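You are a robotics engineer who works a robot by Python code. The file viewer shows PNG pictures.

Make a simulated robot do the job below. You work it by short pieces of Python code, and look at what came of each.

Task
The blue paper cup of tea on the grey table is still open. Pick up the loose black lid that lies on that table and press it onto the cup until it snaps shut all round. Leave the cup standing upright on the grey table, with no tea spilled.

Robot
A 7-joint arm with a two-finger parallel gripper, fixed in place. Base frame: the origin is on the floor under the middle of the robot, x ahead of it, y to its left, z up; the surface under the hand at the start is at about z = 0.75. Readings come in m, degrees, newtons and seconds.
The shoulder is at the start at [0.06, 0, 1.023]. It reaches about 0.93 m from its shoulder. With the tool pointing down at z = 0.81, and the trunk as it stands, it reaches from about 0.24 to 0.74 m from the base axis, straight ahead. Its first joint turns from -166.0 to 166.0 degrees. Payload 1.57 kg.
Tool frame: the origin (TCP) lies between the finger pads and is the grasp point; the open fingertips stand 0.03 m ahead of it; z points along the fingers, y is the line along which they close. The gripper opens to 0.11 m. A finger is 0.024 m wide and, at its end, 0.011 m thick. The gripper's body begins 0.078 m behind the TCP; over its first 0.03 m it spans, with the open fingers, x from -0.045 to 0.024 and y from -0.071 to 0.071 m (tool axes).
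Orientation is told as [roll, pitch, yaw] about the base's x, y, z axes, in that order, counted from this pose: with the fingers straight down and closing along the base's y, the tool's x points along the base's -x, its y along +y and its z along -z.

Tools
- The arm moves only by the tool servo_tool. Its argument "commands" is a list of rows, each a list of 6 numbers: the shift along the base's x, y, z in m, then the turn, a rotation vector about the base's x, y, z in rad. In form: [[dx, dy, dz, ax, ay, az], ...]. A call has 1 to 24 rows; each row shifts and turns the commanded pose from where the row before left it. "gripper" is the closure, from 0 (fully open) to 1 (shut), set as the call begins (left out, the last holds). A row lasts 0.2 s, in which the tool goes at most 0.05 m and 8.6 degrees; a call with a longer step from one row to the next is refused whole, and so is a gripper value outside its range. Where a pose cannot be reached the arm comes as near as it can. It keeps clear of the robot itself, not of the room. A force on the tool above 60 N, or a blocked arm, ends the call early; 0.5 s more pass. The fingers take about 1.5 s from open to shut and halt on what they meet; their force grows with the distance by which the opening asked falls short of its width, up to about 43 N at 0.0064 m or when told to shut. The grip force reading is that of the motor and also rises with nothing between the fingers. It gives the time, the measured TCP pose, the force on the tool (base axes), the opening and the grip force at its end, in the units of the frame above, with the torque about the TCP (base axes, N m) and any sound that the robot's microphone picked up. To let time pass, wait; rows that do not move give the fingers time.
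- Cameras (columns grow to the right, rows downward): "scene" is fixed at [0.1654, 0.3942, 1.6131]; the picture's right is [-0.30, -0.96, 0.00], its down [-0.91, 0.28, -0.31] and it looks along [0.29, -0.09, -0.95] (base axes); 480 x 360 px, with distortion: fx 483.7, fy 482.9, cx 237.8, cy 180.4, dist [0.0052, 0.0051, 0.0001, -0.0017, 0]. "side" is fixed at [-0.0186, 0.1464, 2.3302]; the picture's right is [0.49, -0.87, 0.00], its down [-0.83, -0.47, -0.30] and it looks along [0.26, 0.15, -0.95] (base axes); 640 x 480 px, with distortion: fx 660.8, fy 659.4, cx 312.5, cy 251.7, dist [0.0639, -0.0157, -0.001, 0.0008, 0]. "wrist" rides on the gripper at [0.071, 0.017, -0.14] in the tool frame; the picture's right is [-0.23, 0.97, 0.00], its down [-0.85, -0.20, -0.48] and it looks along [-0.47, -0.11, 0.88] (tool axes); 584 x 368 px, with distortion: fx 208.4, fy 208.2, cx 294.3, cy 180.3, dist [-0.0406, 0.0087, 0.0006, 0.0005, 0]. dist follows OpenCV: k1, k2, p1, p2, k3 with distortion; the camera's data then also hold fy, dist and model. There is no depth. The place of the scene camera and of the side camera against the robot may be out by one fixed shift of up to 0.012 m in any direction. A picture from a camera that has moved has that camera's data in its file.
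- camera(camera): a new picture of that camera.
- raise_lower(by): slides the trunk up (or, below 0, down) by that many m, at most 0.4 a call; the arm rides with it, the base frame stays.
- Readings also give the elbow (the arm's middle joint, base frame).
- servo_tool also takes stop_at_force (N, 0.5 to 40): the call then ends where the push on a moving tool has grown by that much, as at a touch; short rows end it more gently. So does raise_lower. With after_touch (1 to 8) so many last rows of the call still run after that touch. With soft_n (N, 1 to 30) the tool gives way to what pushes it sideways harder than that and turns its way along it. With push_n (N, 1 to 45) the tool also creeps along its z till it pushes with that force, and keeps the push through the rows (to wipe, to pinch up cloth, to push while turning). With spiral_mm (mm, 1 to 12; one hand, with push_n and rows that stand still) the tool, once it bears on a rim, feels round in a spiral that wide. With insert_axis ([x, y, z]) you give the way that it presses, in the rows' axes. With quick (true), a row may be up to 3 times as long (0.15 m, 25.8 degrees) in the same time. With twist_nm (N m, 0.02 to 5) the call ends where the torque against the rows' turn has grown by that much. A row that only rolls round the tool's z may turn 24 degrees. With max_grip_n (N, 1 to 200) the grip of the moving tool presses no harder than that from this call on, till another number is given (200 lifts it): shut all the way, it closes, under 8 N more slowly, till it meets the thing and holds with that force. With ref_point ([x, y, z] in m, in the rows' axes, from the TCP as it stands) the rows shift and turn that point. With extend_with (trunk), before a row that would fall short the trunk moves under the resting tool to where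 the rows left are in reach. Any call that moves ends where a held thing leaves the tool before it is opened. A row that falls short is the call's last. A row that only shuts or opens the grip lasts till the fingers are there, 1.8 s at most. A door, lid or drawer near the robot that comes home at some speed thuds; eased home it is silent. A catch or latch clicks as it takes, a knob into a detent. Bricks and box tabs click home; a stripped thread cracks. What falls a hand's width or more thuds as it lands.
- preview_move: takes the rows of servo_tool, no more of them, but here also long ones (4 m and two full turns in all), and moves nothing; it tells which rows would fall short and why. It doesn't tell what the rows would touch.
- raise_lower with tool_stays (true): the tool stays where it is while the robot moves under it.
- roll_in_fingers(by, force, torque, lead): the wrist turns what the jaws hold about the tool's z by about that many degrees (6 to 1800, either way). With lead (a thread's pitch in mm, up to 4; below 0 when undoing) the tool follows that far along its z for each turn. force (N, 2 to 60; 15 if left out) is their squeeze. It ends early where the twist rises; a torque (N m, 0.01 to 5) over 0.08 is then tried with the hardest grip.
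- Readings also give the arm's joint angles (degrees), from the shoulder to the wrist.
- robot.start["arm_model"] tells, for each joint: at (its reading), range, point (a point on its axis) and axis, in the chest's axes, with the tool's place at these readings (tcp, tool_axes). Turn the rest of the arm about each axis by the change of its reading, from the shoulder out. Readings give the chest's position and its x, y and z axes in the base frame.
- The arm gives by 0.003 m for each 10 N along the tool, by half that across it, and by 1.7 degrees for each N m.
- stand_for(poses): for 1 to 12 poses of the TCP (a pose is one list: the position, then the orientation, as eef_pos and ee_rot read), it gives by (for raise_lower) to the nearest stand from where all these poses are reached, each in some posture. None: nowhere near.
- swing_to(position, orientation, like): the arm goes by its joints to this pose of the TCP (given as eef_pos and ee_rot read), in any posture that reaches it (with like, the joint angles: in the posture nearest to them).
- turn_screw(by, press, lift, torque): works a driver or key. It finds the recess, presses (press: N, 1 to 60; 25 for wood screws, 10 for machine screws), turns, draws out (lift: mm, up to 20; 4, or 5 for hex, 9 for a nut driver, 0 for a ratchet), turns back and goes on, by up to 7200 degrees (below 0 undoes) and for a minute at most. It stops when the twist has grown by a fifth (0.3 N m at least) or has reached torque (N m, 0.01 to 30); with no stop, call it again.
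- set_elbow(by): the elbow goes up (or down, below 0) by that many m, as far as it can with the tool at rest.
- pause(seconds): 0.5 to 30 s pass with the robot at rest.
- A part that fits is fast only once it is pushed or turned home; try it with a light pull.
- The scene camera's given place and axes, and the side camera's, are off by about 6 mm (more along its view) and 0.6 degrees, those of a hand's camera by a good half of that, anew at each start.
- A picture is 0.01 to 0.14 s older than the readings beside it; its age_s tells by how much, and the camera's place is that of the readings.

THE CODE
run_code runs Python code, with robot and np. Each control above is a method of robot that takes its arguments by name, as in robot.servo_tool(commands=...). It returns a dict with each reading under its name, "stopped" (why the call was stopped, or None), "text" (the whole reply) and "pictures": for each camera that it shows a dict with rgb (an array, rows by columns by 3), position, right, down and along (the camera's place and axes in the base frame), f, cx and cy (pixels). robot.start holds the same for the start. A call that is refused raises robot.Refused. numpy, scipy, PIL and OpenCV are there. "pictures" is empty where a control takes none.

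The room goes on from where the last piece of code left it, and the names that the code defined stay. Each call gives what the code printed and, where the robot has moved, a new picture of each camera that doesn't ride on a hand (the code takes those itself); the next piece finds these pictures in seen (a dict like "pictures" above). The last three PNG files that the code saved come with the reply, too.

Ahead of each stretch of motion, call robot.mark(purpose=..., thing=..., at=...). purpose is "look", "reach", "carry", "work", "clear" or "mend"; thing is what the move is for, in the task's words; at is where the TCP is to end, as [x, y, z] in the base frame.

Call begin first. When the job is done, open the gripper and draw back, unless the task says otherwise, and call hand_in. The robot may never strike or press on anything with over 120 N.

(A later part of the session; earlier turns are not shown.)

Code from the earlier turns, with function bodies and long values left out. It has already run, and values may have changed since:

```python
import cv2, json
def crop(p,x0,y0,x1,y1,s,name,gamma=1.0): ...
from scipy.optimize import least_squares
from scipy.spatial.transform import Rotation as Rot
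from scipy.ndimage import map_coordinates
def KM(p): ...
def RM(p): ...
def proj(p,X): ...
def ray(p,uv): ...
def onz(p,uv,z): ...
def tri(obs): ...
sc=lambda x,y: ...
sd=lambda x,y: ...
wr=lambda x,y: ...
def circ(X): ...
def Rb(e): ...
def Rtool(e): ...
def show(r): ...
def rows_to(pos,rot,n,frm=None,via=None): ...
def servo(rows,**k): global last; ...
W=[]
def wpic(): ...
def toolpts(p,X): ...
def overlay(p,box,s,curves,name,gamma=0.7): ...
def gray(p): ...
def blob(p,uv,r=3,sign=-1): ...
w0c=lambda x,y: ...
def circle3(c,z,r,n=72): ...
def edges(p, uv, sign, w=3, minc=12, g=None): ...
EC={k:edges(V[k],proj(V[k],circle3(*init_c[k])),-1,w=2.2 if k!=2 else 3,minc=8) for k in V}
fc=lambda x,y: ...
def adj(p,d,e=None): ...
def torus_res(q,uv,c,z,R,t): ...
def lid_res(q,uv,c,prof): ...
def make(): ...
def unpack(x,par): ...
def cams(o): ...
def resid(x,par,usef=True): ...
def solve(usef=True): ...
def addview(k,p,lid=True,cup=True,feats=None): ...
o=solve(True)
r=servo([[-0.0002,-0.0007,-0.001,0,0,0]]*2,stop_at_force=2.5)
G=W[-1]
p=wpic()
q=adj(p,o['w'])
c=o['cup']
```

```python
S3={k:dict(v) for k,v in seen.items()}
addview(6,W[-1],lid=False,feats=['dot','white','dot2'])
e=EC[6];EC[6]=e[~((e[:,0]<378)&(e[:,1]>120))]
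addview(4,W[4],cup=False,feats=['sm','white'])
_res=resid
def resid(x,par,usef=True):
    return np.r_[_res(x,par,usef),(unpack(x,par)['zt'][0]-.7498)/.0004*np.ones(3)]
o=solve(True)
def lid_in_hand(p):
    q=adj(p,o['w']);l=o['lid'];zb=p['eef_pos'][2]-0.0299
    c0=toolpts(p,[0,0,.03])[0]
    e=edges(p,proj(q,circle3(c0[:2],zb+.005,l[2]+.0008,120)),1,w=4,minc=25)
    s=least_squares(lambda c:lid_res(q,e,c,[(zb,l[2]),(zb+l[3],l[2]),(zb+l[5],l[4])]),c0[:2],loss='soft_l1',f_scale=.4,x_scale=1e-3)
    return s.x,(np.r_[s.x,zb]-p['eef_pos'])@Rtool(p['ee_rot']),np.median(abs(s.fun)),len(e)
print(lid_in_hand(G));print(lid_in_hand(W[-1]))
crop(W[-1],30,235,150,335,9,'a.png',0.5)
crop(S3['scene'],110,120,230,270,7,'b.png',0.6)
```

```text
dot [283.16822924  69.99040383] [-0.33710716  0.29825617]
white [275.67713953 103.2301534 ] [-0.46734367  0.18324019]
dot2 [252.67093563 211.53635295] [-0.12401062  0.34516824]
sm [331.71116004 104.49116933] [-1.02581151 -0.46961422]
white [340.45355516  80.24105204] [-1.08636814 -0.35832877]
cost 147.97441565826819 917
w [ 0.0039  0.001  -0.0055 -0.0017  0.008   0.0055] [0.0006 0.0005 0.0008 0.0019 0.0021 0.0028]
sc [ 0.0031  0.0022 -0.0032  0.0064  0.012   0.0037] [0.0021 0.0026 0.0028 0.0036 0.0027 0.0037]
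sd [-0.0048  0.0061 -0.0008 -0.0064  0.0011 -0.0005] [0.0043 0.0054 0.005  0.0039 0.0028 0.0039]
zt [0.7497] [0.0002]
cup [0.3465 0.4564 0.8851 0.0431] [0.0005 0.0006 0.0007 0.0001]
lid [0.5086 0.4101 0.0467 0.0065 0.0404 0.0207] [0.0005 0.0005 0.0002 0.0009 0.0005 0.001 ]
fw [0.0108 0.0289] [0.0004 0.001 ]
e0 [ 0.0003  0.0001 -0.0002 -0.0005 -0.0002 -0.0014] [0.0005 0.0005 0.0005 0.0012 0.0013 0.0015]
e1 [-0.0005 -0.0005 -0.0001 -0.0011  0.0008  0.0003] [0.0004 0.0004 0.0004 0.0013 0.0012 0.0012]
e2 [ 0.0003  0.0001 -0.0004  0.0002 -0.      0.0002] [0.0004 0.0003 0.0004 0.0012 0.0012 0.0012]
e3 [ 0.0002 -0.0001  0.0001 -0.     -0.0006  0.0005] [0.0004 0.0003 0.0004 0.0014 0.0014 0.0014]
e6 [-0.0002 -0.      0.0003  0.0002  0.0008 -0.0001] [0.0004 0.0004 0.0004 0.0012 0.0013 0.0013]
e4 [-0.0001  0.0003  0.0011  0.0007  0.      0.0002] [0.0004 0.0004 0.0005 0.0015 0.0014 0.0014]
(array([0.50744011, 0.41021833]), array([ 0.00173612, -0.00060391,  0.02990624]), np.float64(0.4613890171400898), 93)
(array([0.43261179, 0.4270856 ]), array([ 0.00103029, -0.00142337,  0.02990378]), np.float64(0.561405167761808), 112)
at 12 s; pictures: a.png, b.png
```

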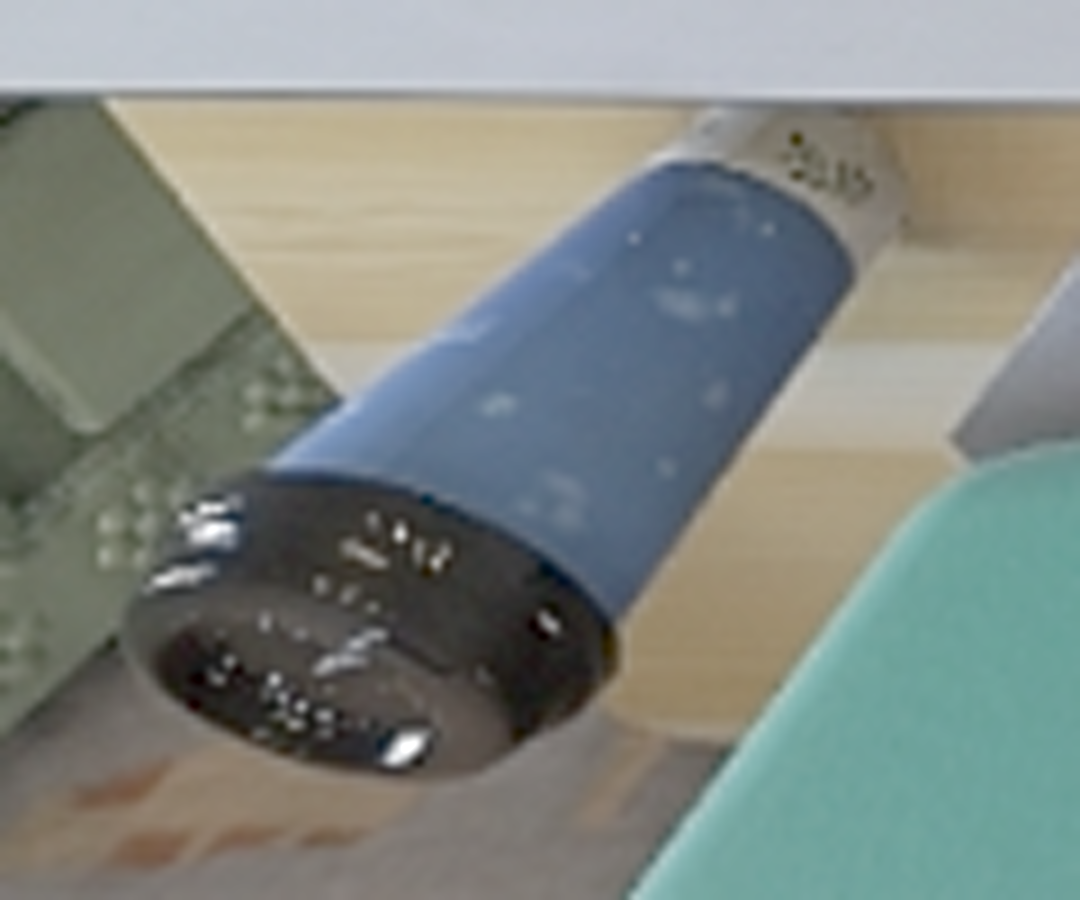

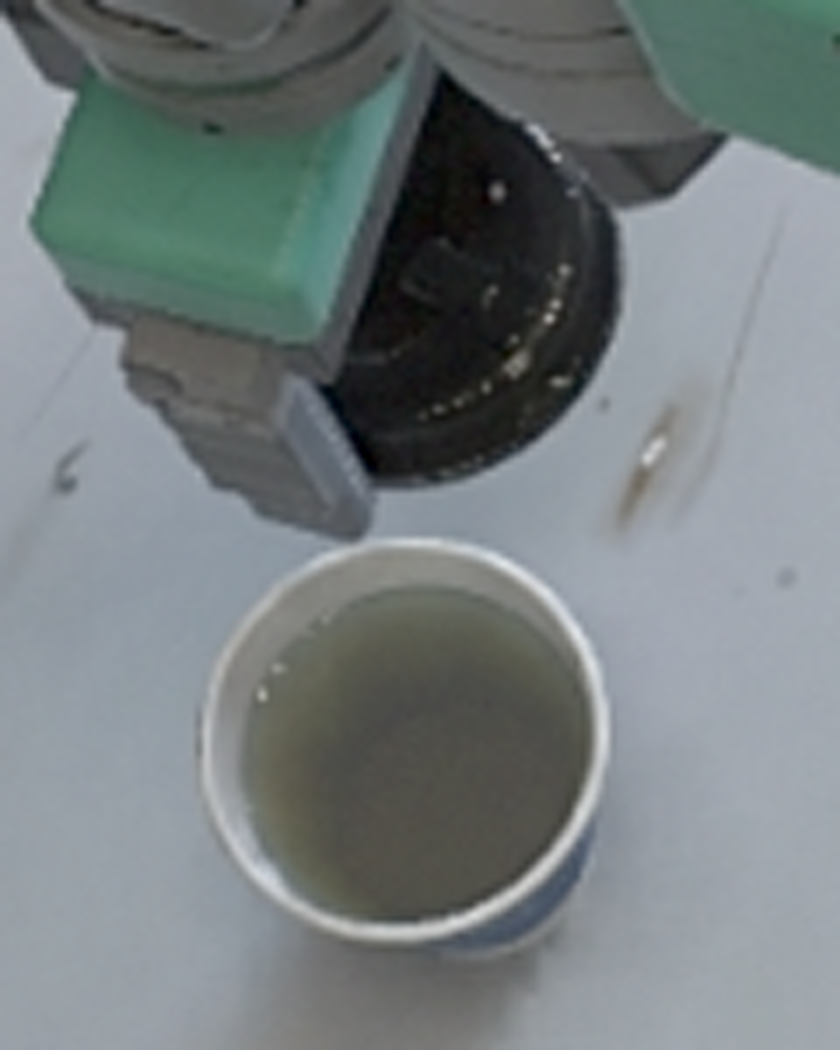

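```python
def lid_fit(p,name=None):
    q=adj(p,o['w']);l=o['lid'];zb=p['eef_pos'][2]-0.0299
    c0=toolpts(p,[0.001,0,.03])[0]
    g=np.minimum(gray(p),130)
    e=edges(p,proj(q,circle3(c0[:2],zb+.005,l[2]+.0008,120)),1,w=3,minc=20,g=g)
    X=(onz(q,e,zb+.004)-p['eef_pos'])@Rtool(p['ee_rot'])
    keep=~((X[:,0]<0.016)&(X[:,0]>-0.018));e=e[keep];X=X[keep]
    s=least_squares(lambda c:np.r_[lid_res(q,e,c[:2],[(zb,c[2]),(zb+c[3],c[2]),(zb+c[4],l[4])]),(c[3]-.0065)/.002,(c[4]-.02)/.003],np.r_[c0[:2],l[2],l[3],l[5]],loss='soft_l1',f_scale=.4,x_scale=1e-3)
    if name: overlay(p,(220,90,370,230),7,[e,proj(q,circle3(s.x[:2],zb,s.x[2])),proj(q,circle3(s.x[:2],zb+s.x[4],l[4]))],name,.6)
    return np.round(s.x,4),np.round((np.r_[s.x[:2],zb]-p['eef_pos'])@Rtool(p['ee_rot']),4),np.median(abs(s.fun)),len(e)
print(lid_fit(W[4]));print(lid_fit(G,'a.png'));print(lid_fit(W[6],'b.png'))
for p in W: print(np.round((p['position']-p['eef_pos'])@Rtool(p['ee_rot']),4),np.round(p['along']@Rtool(p['ee_rot']),4))
```

```text
(array([0.5087, 0.4096, 0.0469, 0.0044, 0.0195]), array([ 0.0023, -0.0006,  0.0299]), np.float64(0.1582297937605341), 88)
(array([0.508 , 0.4102, 0.0468, 0.0054, 0.0196]), array([ 0.0014, -0.0011,  0.0299]), np.float64(0.16607940258310536), 68)
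(array([0.4328, 0.4274, 0.0466, 0.0062, 0.0189]), array([ 0.0007, -0.0014,  0.0299]), np.float64(0.1658668340901621), 73)
[ 0.0714  0.0163 -0.1399] [-0.4667 -0.1064  0.878 ]
[ 0.0712  0.0171 -0.1393] [-0.4673 -0.108   0.8775]
[ 0.0712  0.0167 -0.1402] [-0.4666 -0.1087  0.8777]
[ 0.0723  0.0168 -0.1403] [-0.466  -0.1067  0.8784]
[ 0.0725  0.0167 -0.1393] [-0.4673 -0.1088  0.8774]
[ 0.0713  0.0159 -0.1395] [-0.4672 -0.109   0.8775]
[ 0.0702  0.0155 -0.1388] [-0.4668 -0.1096  0.8775]
at 12 s; pictures: a.png, b.png
```

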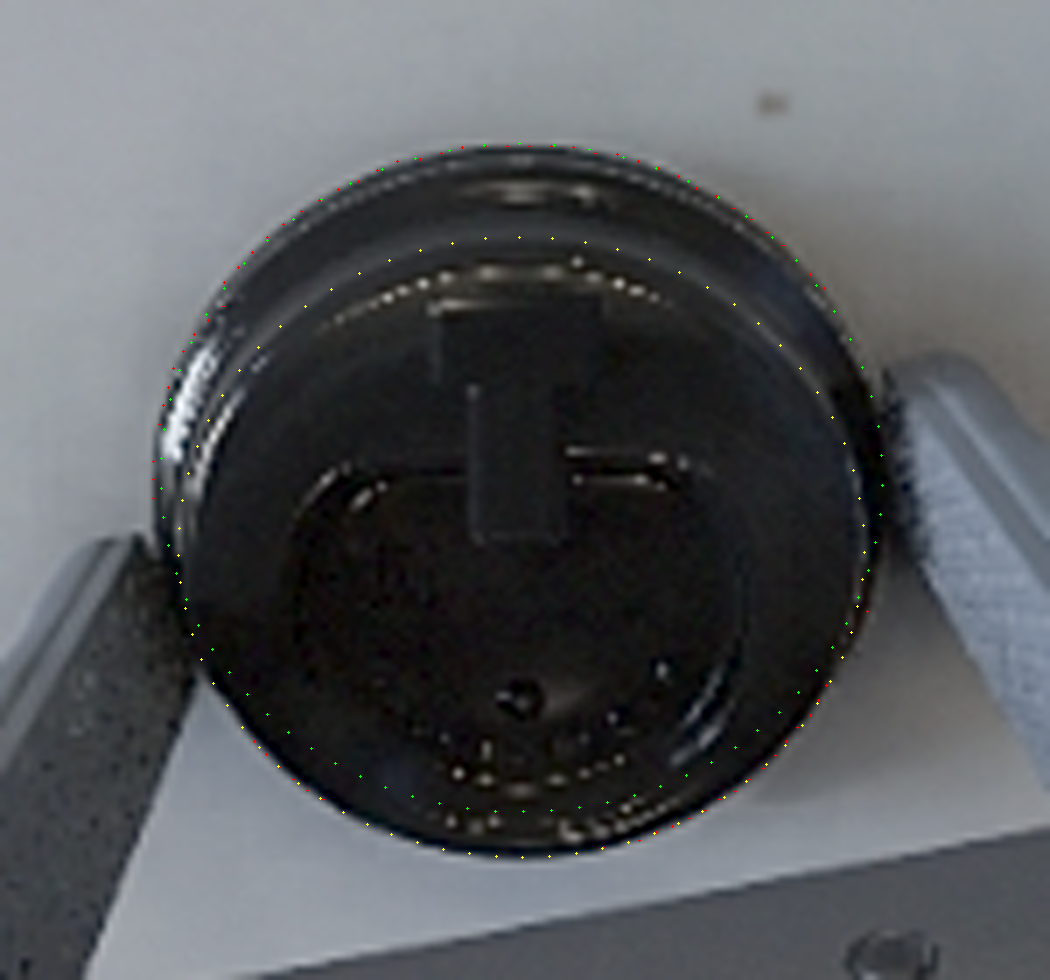

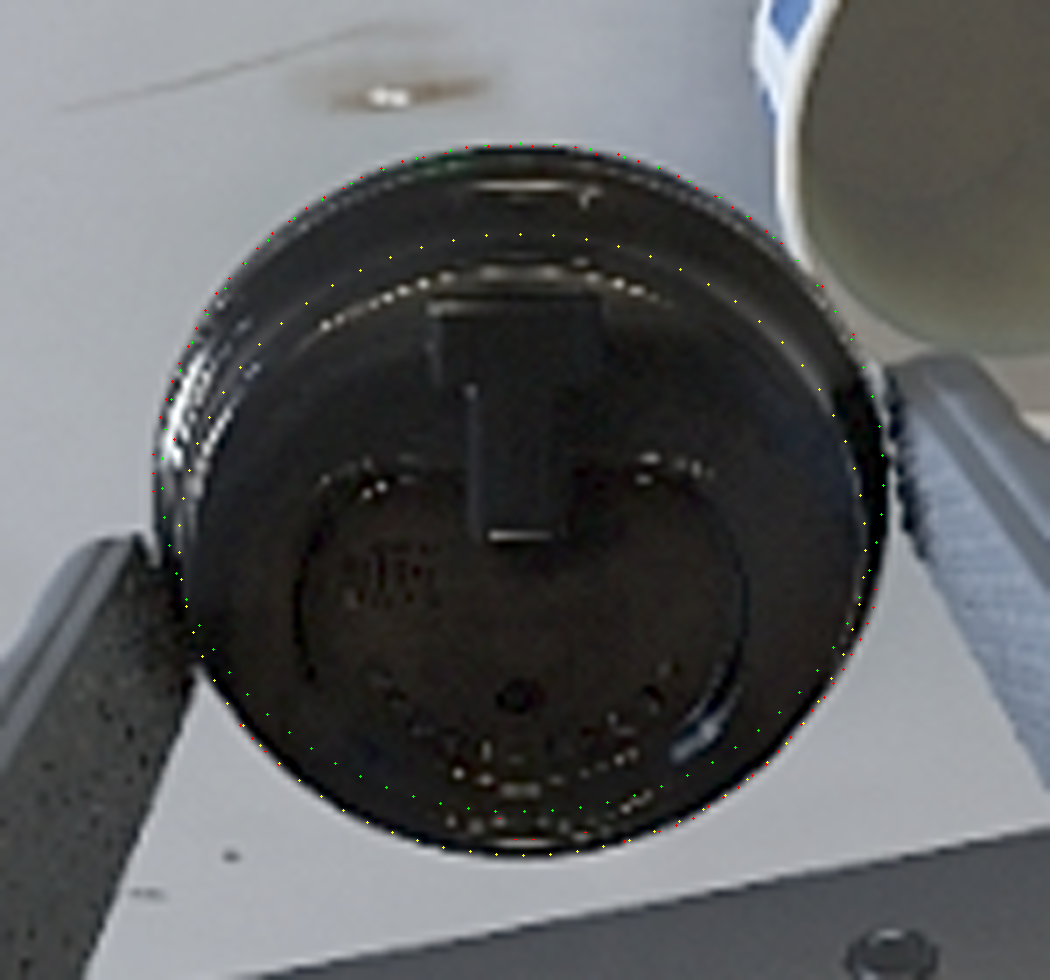

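```python
TGT=np.array([0.3472,0.4580])
robot.mark(purpose='carry',thing='black lid',at=[0.3472,0.4580,0.912])
cmd={'eef_pos':[0.4345,0.4305,0.9582],'ee_rot':[0,0.1,58.1]}
servo(rows_to([*TGT,0.926],[0,0.1,58.1],7,frm=cmd,via=[0.355,0.4555,0.962]))
for i in range(4):
    r=robot.camera(camera='wrist');print(r['pictures']['wrist']['position'],r.get('eef_pos'),r.get('t'))
p=wpic();q=adj(p,o['w']);c=o['cup']
overlay(p,(220,80,380,230),7,[proj(q,circle3(c[:2],c[2],c[3]+.0016))],'b.png',0.6)
print(lid_fit(p))
```

```text
t: 14.3
eef_pos: [0.3467, 0.4592, 0.9249]
ee_rot: [0.1, -0.2, 58.1]
force: [0.5, -1.3, -0.5]
torque: [0.02, 0.01, 0.0]
finger_gap: 0.0959
grasp_force: 12.3
joint angles: [-57.9, 11.7, 39.0, 57.2, -0.2, 71.8, 0.0]
elbow: [0.1549, 0.149, 1.2476]
joints allow a turn about the tool's z of: [170.0, -170.0]
trunk travel left (down, up): [-0.43, 0.16]
chest position: [0.0007, 0.0004, 1.023]
chest axes: [[1.0, 0.0, 0.0], [0.0, 1.0, -0.0001], [0.0, 0.0001, 1.0]]
[0.295  0.4066 1.0649] None None
[0.295  0.4066 1.0649] None None
[0.295  0.4066 1.0649] None None
[0.295  0.4066 1.0649] None None
(array([0.3464, 0.4574, 0.0467, 0.0073, 0.02  ]), array([ 0.0018, -0.0008,  0.0299]), np.float64(0.2052161041189339), 77)
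at 14 s; pictures: scene, side, b.png
```

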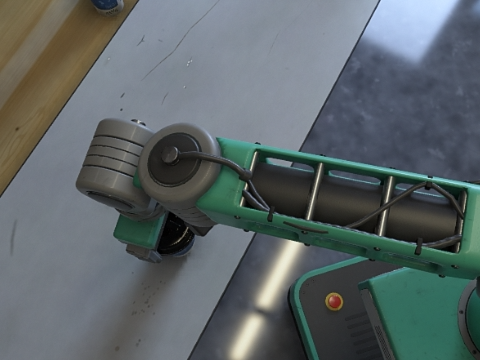

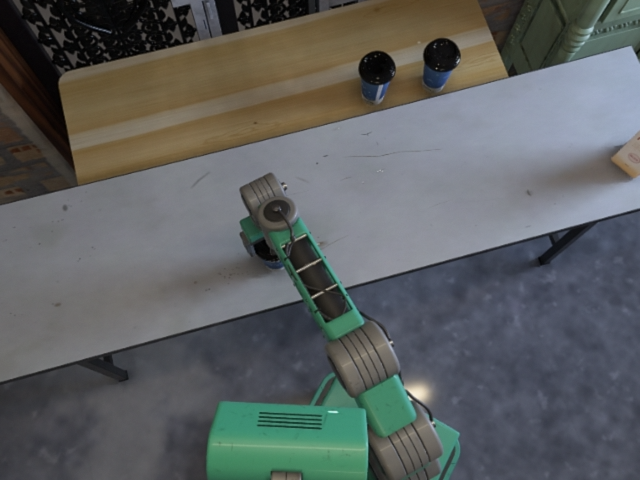

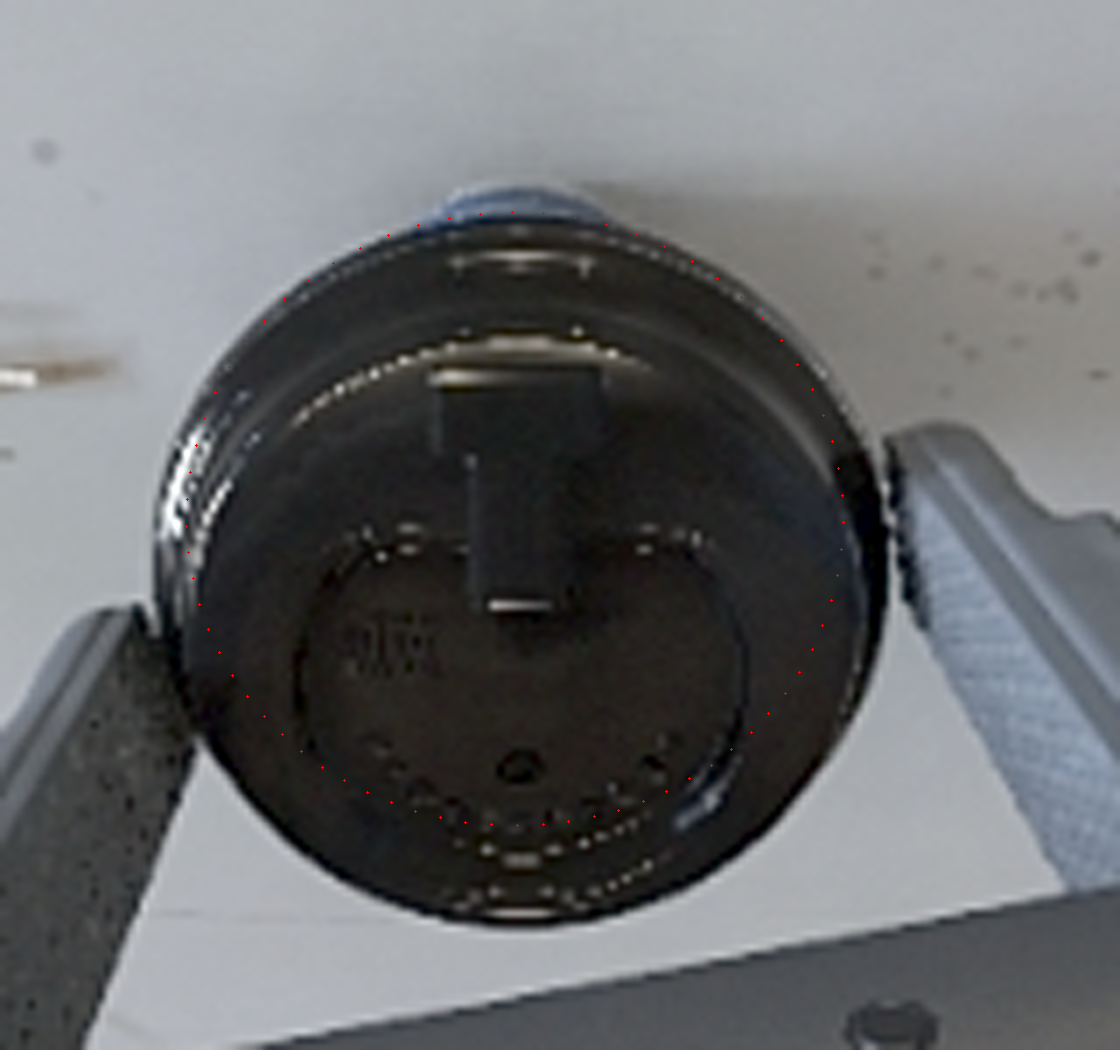

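```python
robot.mark(purpose='carry',thing='black lid',at=[0.3470,0.4583,0.912])
servo([[0.0001,-0.0003,-0.003,0,0,0],[0,0,-0.003,0,0,0]]+[[0,0,-0.0012,0,0,0]]*12,stop_at_force=3)
p=wpic();q=adj(p,o['w']);c=o['cup']
overlay(p,(220,80,380,230),7,[proj(q,circle3(c[:2],c[2],c[3]+.0016))],'b.png',0.6)
print(lid_fit(p))
```

```text
t: 16.1
eef_pos: [0.3465, 0.4583, 0.9155]
ee_rot: [0.2, -0.2, 58.1]
force: [-0.2, -1.0, 0.4]
torque: [-0.02, 0.0, 0.01]
finger_gap: 0.0959
grasp_force: 12.3
joint angles: [-57.8, 11.8, 39.5, 57.7, -0.4, 70.8, 0.0]
elbow: [0.1573, 0.1503, 1.2468]
joints allow a turn about the tool's z of: [170.0, -170.0]
trunk travel left (down, up): [-0.43, 0.16]
chest position: [0.0007, 0.0005, 1.0229]
chest axes: [[1.0, 0.0, 0.0], [0.0, 1.0, -0.0002], [0.0, 0.0002, 1.0]]
stopped in row 7: the force on the tool changed by as much as was asked; the commanded pose now lies on the row's line, as far along as the tool got
STOPPED stopped in row 7: the force on the tool changed by as much as was asked; the commanded pose now lies on the row's line, as far along as the tool got
(array([0.3467, 0.4557, 0.0466, 0.0063, 0.0196]), array([ 0.0022, -0.0016,  0.0299]), np.float64(0.17427488443722935), 73)
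at 16 s; pictures: scene, side, b.png
```

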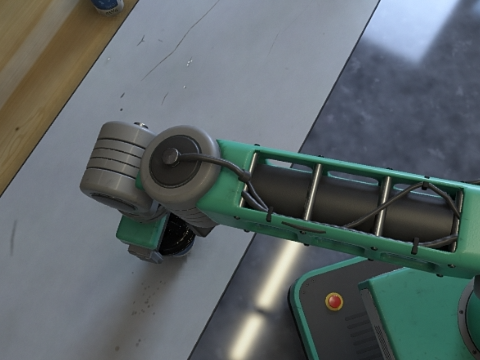

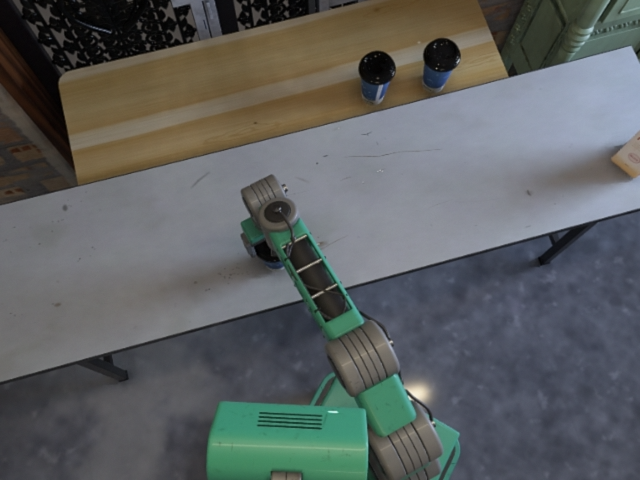

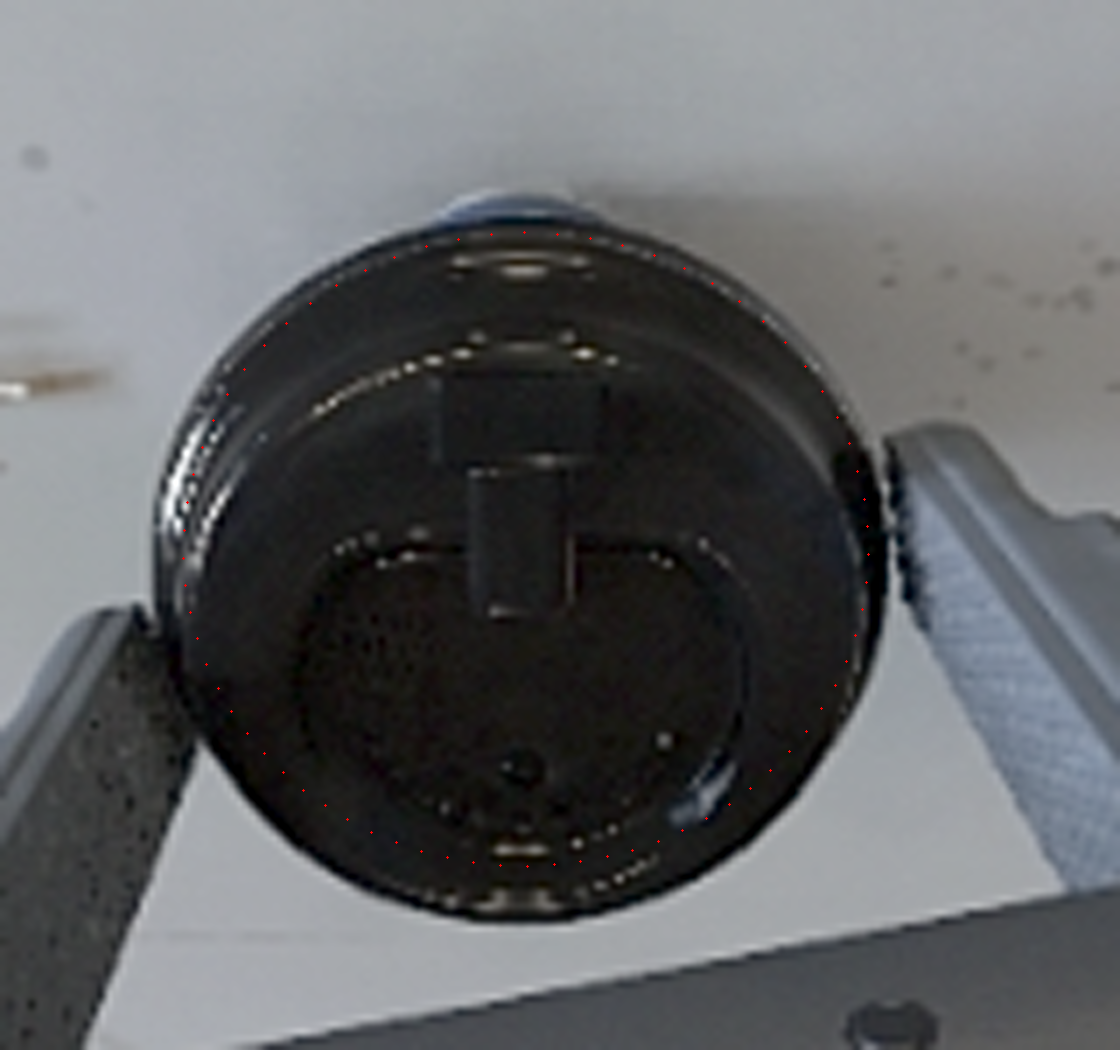

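```python
def table_img(q,x0,y0,x1,y1,res=.0005):
    X,Y=np.meshgrid(np.arange(x0,x1,res),np.arange(y0,y1,res))
    uv=proj(q,np.c_[X.ravel(),Y.ravel(),np.full(X.size,.7498)])
    return map_coordinates(gray(q),[uv[:,1],uv[:,0]],order=3).reshape(X.shape).astype(np.float32)
Q=cams(o)
def shift_at(qa,qb,c,h=.018,m=.005):
    A=table_img(qa,c[0]-h,c[1]-h,c[0]+h-1e-6,c[1]+h-1e-6);B=table_img(qb,c[0]-h-m,c[1]-h-m,c[0]+h+m-1e-6,c[1]+h+m-1e-6)
    f=lambda I:cv2.GaussianBlur(I,(0,0),2)-cv2.GaussianBlur(I,(0,0),12)
    R=cv2.matchTemplate(f(B),f(A),cv2.TM_CCOEFF_NORMED);R2=cv2.resize(R,None,fx=5,fy=5,interpolation=cv2.INTER_CUBIC)
    i,j=np.unravel_index(R2.argmax(),R2.shape)
    return np.array([((j+.5)/5-.5)*.0005-m,((i+.5)/5-.5)*.0005-m]),R.max()
marks=onz(Q[6],[wr(566,141),wr(545,200),wr(930,154),wr(948,191),wr(868,190),wr(346,370),wr(1085,459)],.7498)
def regview(p,verbose=True):
    q=adj(p,o['w']);obs=[]
    for c in marks:
        s,v=shift_at(Q[6],q,c)
        if verbose: print(np.round(c[:2],3),np.round(s*1000,1),round(float(v),2))
        if v>.75: obs.append((c,proj(q,c+np.r_[s,0])[0]))
    s=least_squares(lambda e:np.r_[np.concatenate([(proj(adj(p,o['w'],e),c)[0]-uv)/.2 for c,uv in obs]),e/np.r_[[.0006]*3,[.0012]*3]],np.zeros(6),x_scale=1e-3)
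    if verbose: print('corr',np.round(s.x*1000,1))
    return adj(p,o['w'],s.x)
q7=regview(W[7]);q8=regview(W[8])
def lid_pose(q,p,free_tilt,shape=(.0467,.0063,.0404,.0196),zb=None):
    zb=p['eef_pos'][2]-.0299 if zb is None else zb
    c0=toolpts(p,[0.0017,0,.03])[0]
    e=edges(p,proj(q,circle3(c0[:2],zb+.005,.0475,160)),1,w=3,minc=20,g=np.minimum(gray(p),130))
    X=(onz(q,e,zb+.004)-p['eef_pos'])@Rtool(p['ee_rot']);e=e[~((X[:,0]<0.016)&(X[:,0]>-0.018))]
    ay=Rtool(p['ee_rot'])[:,1]
    def f(x):
        R=Rot.from_rotvec(ay*x[2]*free_tilt).as_matrix();C=np.r_[x[:2],zb]
        qq=dict(q);qq['position']=(q['position']-C)@R;qq['right'],qq['down'],qq['along']=RM(q)@R
        return lid_res(qq,e,[0,0],[(0,shape[0]),(shape[1],shape[0]),(shape[3],shape[2])])
    s=least_squares(f,np.r_[c0[:2],0],loss='soft_l1',f_scale=.4,x_scale=1e-3)
    return np.round(s.x[:2],4),np.degrees(s.x[2]),np.median(abs(s.fun))
print(lid_pose(q7,W[7],0),lid_pose(q7,W[7],1),lid_pose(q8,W[8],1),o['cup'])
crop(seen['scene'],110,190,220,280,9,'a.png',0.6)
crop(seen['side'],230,210,310,285,12,'b.png',0.6)
a=np.vstack([W[7]['rgb'][98:150,235:355],W[8]['rgb'][98:150,235:355]]);crop({'rgb':a},0,0,120,104,9,'c.png',.7)
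```

```text
[0.391 0.361] [0.3 0.3] 0.97
[0.434 0.379] [0.5 0.2] 0.91
[0.196 0.567] [0.9 0.2] 0.93
[0.197 0.603] [ 1.1 -0.2] 0.96
[0.244 0.556] [ 1.1 -0.2] 0.6
[0.689 0.343] [ 0.3 -0.3] 0.78
[0.202 1.001] [0.8 0.8] 0.99
corr [-0.4  0.1  0.4 -0.9  0.6  0.7]
[0.391 0.361] [ 0.5 -0.8] 0.97
[0.434 0.379] [ 0.7 -1.2] 0.91
[0.196 0.567] [ 1.7 -1.8] 0.95
[0.197 0.603] [ 1.7 -2.2] 0.95
[0.244 0.556] [ 1.3 -1.9] 0.59
[0.689 0.343] [ 1.2 -1.7] 0.84
[0.202 1.001] [ 1.8 -5.2] 0.99
corr [-0.4  0.6  0.9  1.7  1.9  0.7]
(array([0.3459, 0.4575]), np.float64(0.0), np.float64(0.3627947593733001)) (array([0.3461, 0.4575]), np.float64(-4.03359003136598), np.float64(0.20744333553625832)) (array([0.3464, 0.4568]), np.float64(-3.454260024613396), np.float64(0.2601042052360789)) [0.34648984 0.45636874 0.88508477 0.04305313]
at 16 s; pictures: a.png, b.png, c.png
```

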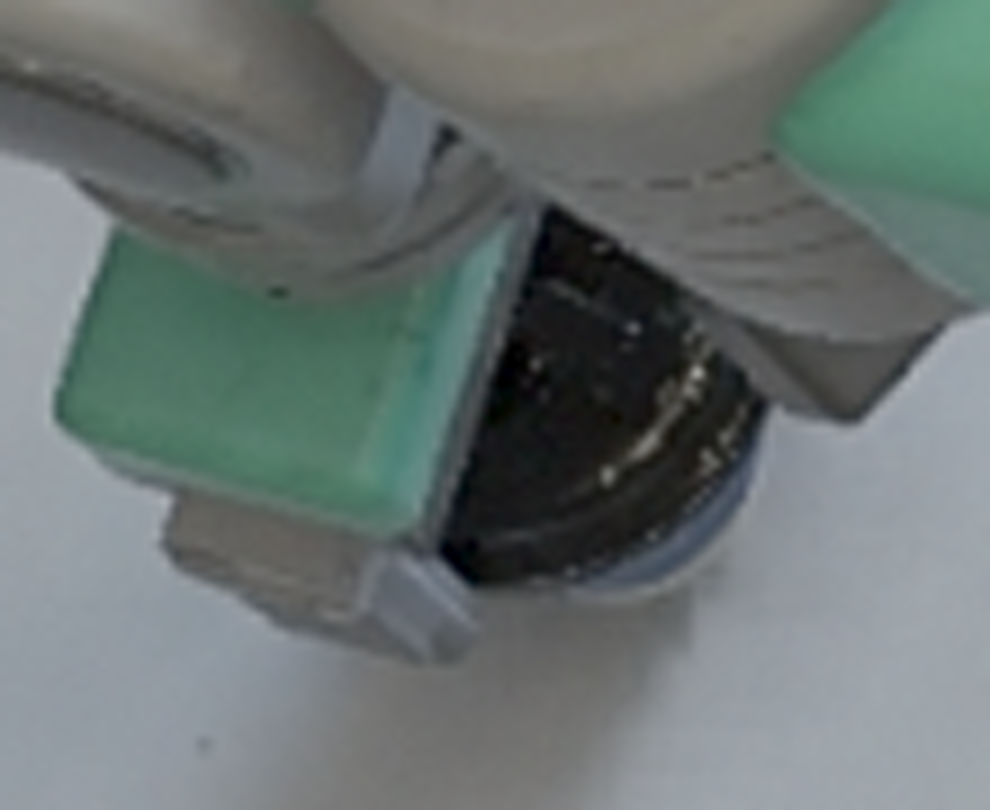

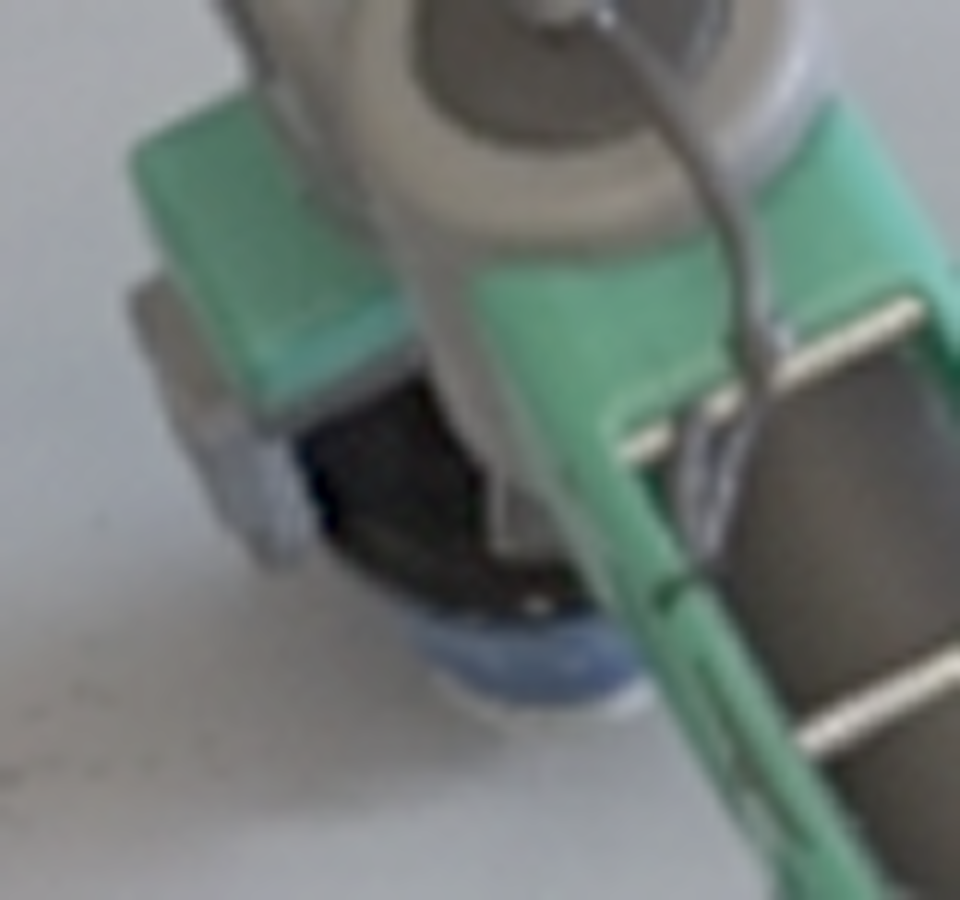

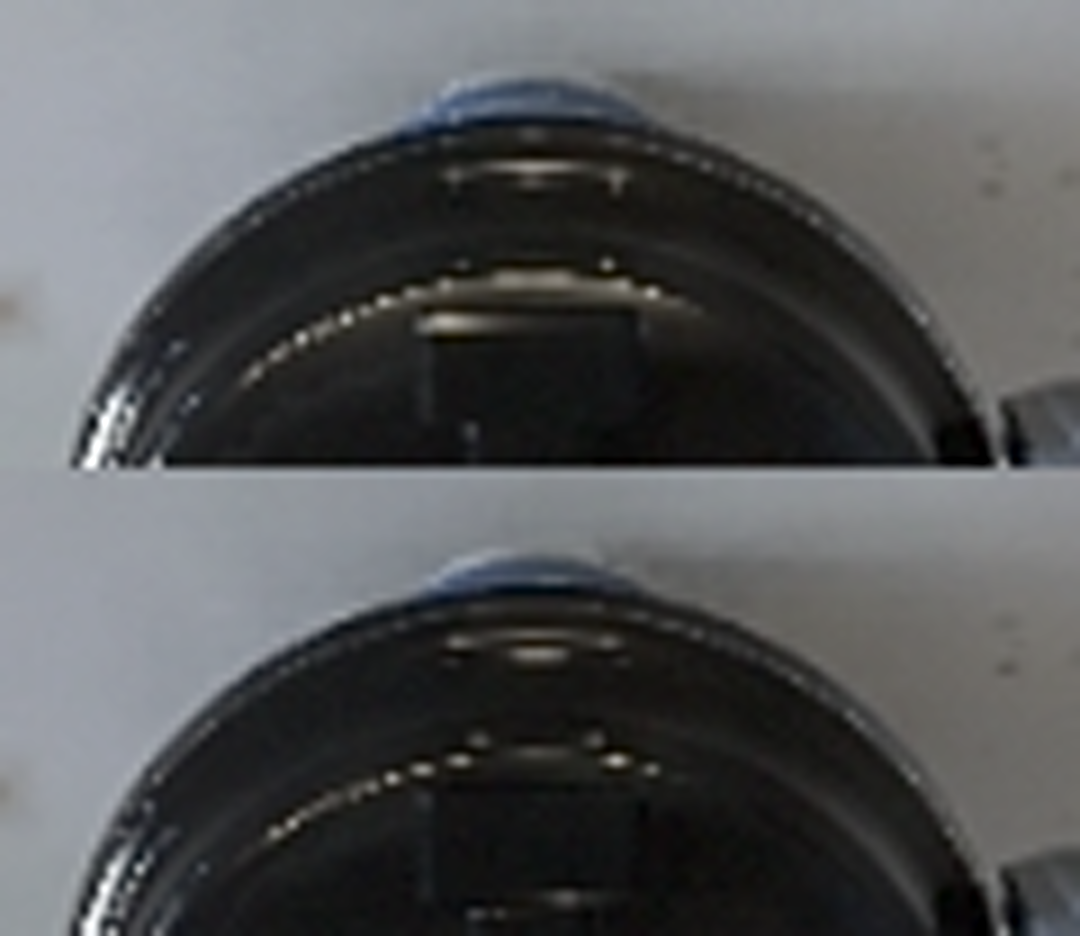

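```python
robot.mark(purpose='work',thing='black lid',at=[0.3465,0.4580,0.909])
servo([[-0.0002,-0.0003,-0.001,0,0,0]]+[[0,0,-0.001,0,0,0]]*5+[[0]*6]*2,stop_at_force=22)
p=wpic();q=adj(p,o['w']);c=o['cup']
overlay(p,(220,80,380,230),7,[proj(q,circle3(c[:2],c[2],c[3]+.0016))],'b.png',0.6)
```

```text
t: 17.9
eef_pos: [0.3471, 0.4571, 0.9121]
ee_rot: [0.2, -0.3, 58.1]
force: [-0.6, -0.6, 3.3]
mean force: [-1.4, -0.9, 3.34]
torque: [0.02, 0.0, -0.03]
finger_gap: 0.0959
grasp_force: 12.6
joint angles: [-57.7, 11.9, 39.8, 57.9, -0.4, 70.1, 0.0]
elbow: [0.1529, 0.1472, 1.2415]
joints allow a turn about the tool's z of: [170.0, -170.0]
trunk travel left (down, up): [-0.43, 0.16]
chest position: [0.0005, 0.0002, 1.023]
chest axes: [[1.0, 0.0, 0.0002], [0.0, 1.0, 0.0001], [-0.0002, -0.0001, 1.0]]
at 18 s; pictures: scene, side, b.png
```

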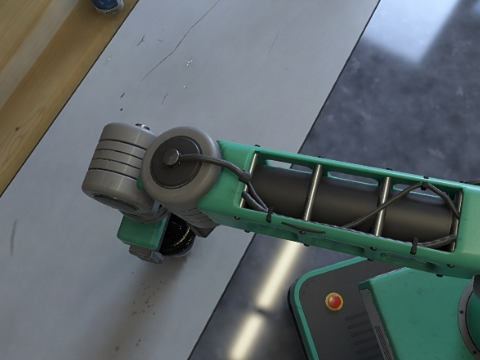

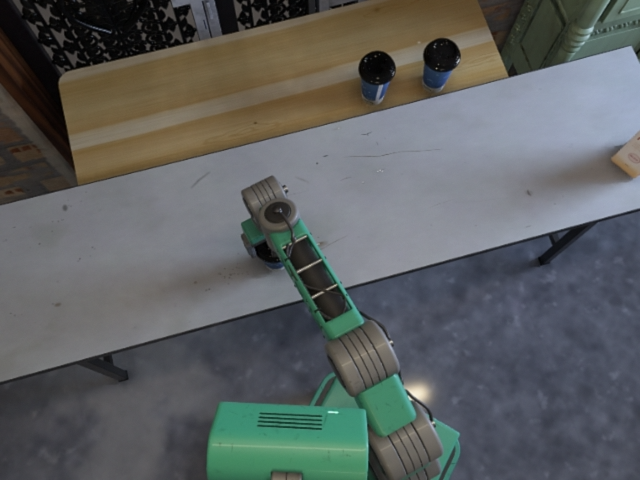

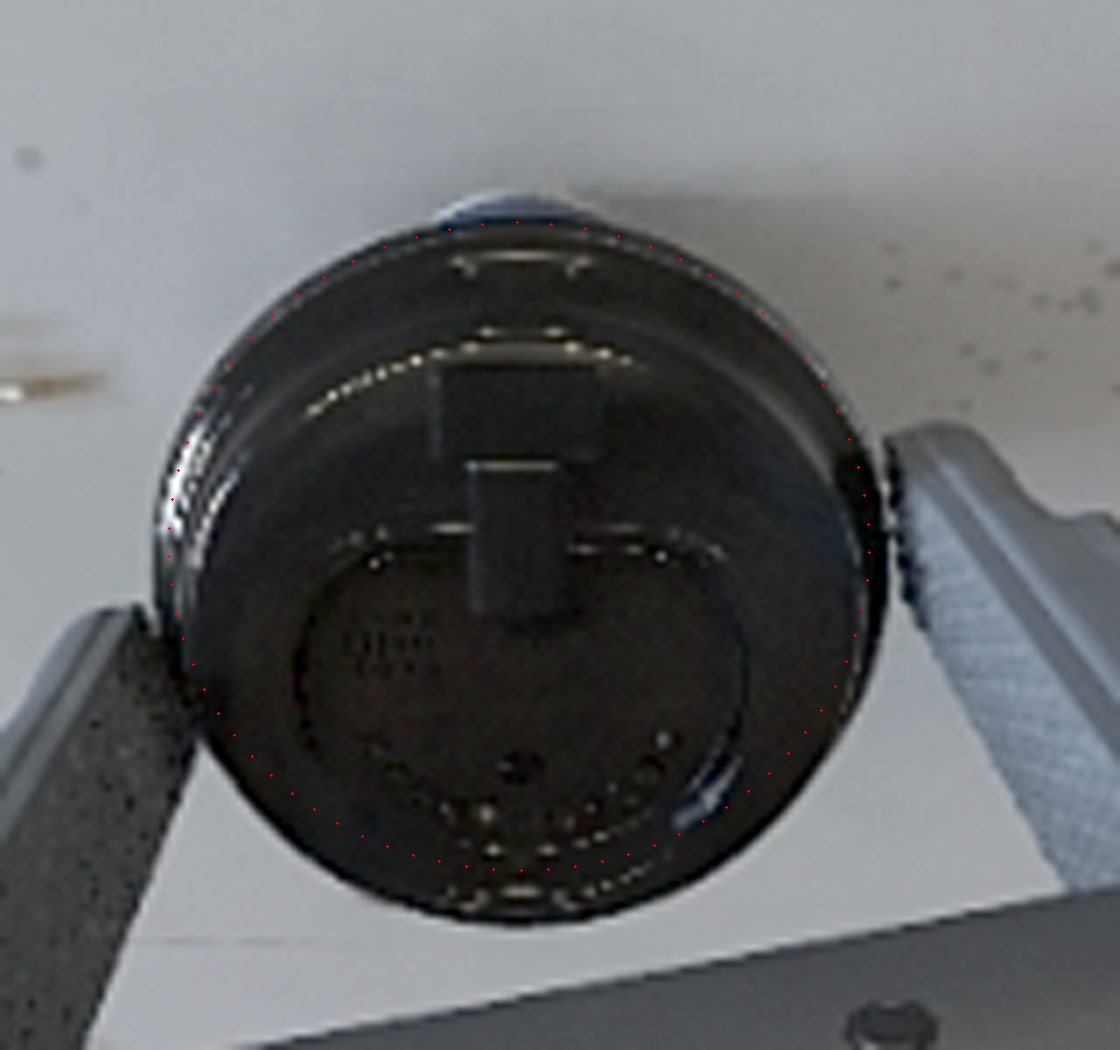

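```python
robot.mark(purpose='work',thing='black lid',at=[0.3465,0.4570,0.908])
servo([[-0.0002,-0.0002,-0.001,0,0,0]]+[[0,0,-0.001,0,0,0]]*4+[[0]*6]*2,stop_at_force=20)
p=wpic();q=adj(p,o['w']);c=o['cup']
overlay(p,(220,80,380,230),7,[proj(q,circle3(c[:2],c[2],c[3]+.0016))],'b.png',0.6)
print(p['position'])
```

```text
t: 19.5
eef_pos: [0.3475, 0.4566, 0.9119]
ee_rot: [0.3, -0.4, 58.2]
force: [-2.6, -1.3, 11.8]
mean force: [-3.15, -1.12, 11.67]
torque: [-0.03, 0.17, -0.01]
finger_gap: 0.0959
grasp_force: 12.2
joint angles: [-57.5, 12.2, 39.7, 57.7, -0.8, 70.2, 0.2]
elbow: [0.1544, 0.1512, 1.2429]
joints allow a turn about the tool's z of: [170.0, -170.0]
trunk travel left (down, up): [-0.43, 0.16]
chest position: [-0.001, 0.0004, 1.0223]
chest axes: [[1.0, 0.0002, 0.0007], [-0.0002, 1.0, 0.0005], [-0.0007, -0.0005, 1.0]]
[0.2959 0.405  1.0513]
at 20 s; pictures: scene, side, b.png
```

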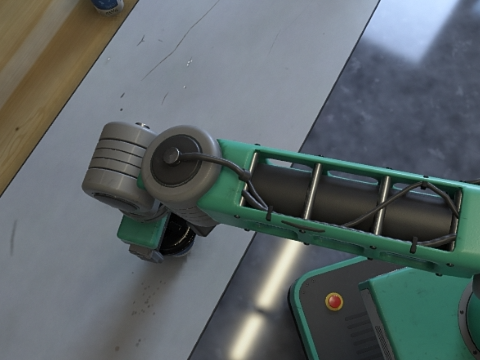

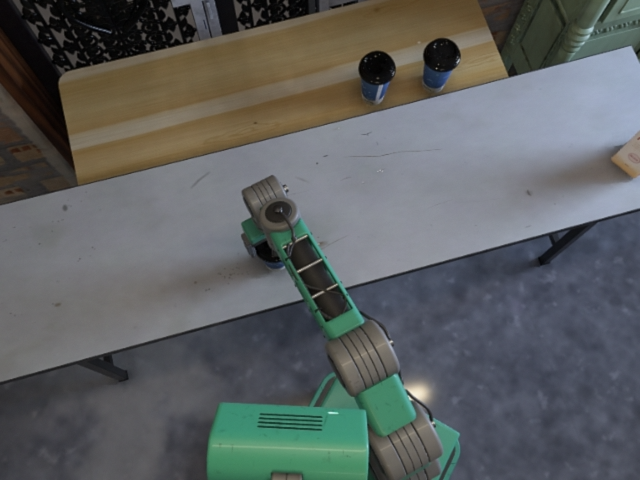

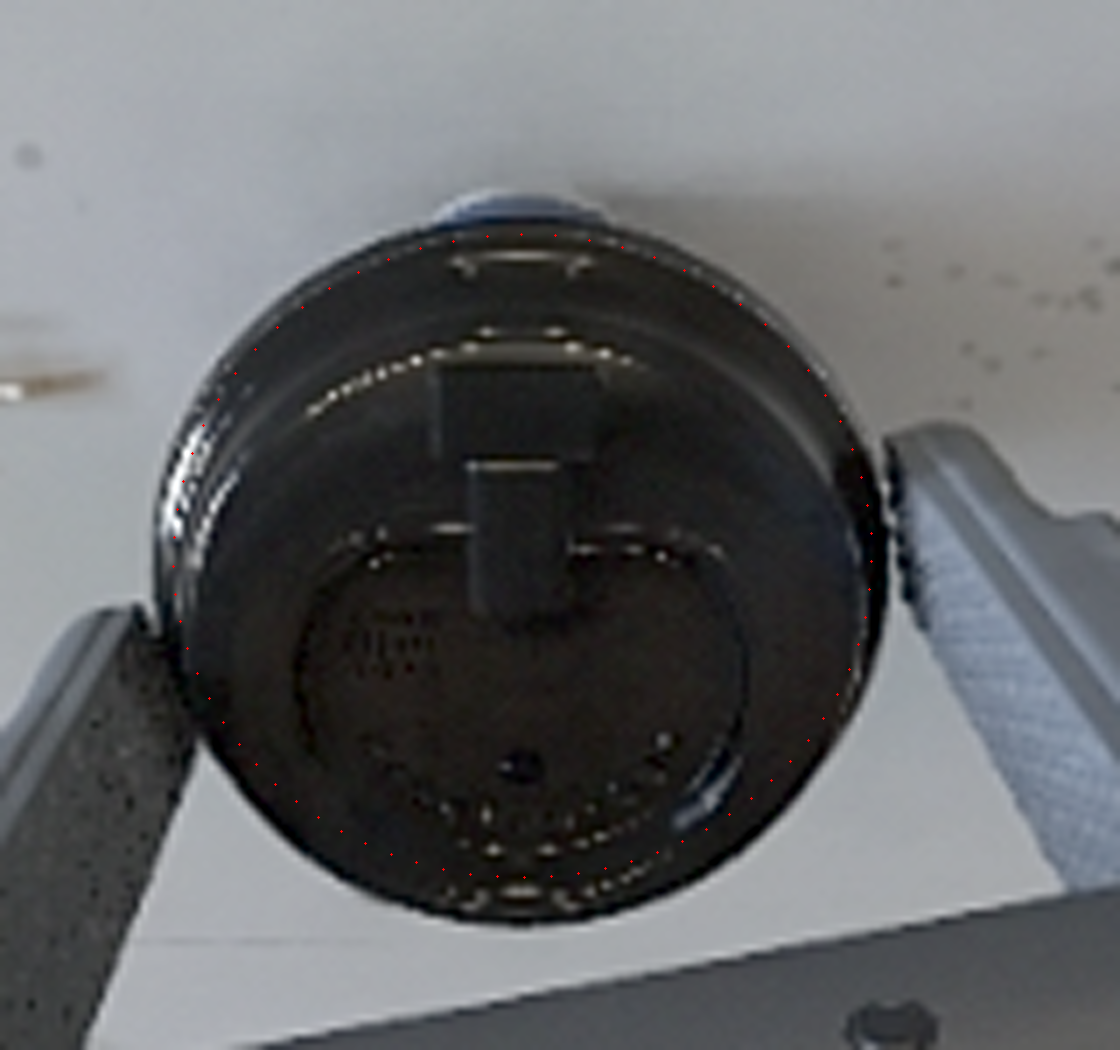

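```python
robot.mark(purpose='work',thing='black lid',at=[0.3465,0.4570,0.908])
servo([[-0.0007,-0.0003,-0.0005,0,0,0],[-0.0004,-0.0001,-0.001,0,0,0]]+[[-0.00015,-0.00005,-0.001,0,0,0]]*4+[[0]*6]*2,stop_at_force=20,max_grip_n=18)
p=wpic();q=adj(p,o['w']);c=o['cup']
overlay(p,(220,80,380,230),7,[proj(q,circle3(c[:2],c[2],c[3]+.0016))],'b.png',0.6)
print(p['position'])
```

```text
t: 21.3
eef_pos: [0.3469, 0.4575, 0.912]
ee_rot: [0.2, -0.5, 58.1]
force: [-2.7, -1.6, 18.3]
mean force: [-2.6, -2.28, 17.74]
torque: [-0.08, 0.04, -0.02]
finger_gap: 0.0958
grasp_force: 16.6
joint angles: [-57.7, 11.9, 39.9, 58.1, -0.6, 69.8, 0.2]
elbow: [0.1533, 0.1495, 1.2435]
joints allow a turn about the tool's z of: [170.0, -170.0]
trunk travel left (down, up): [-0.43, 0.16]
chest position: [-0.0012, -0.0, 1.0223]
chest axes: [[1.0, -0.0001, 0.0008], [0.0001, 1.0, 0.0009], [-0.0008, -0.0009, 1.0]]
heard: snap
[0.2939 0.4035 1.0509]
at 21 s; pictures: scene, side, b.png
```

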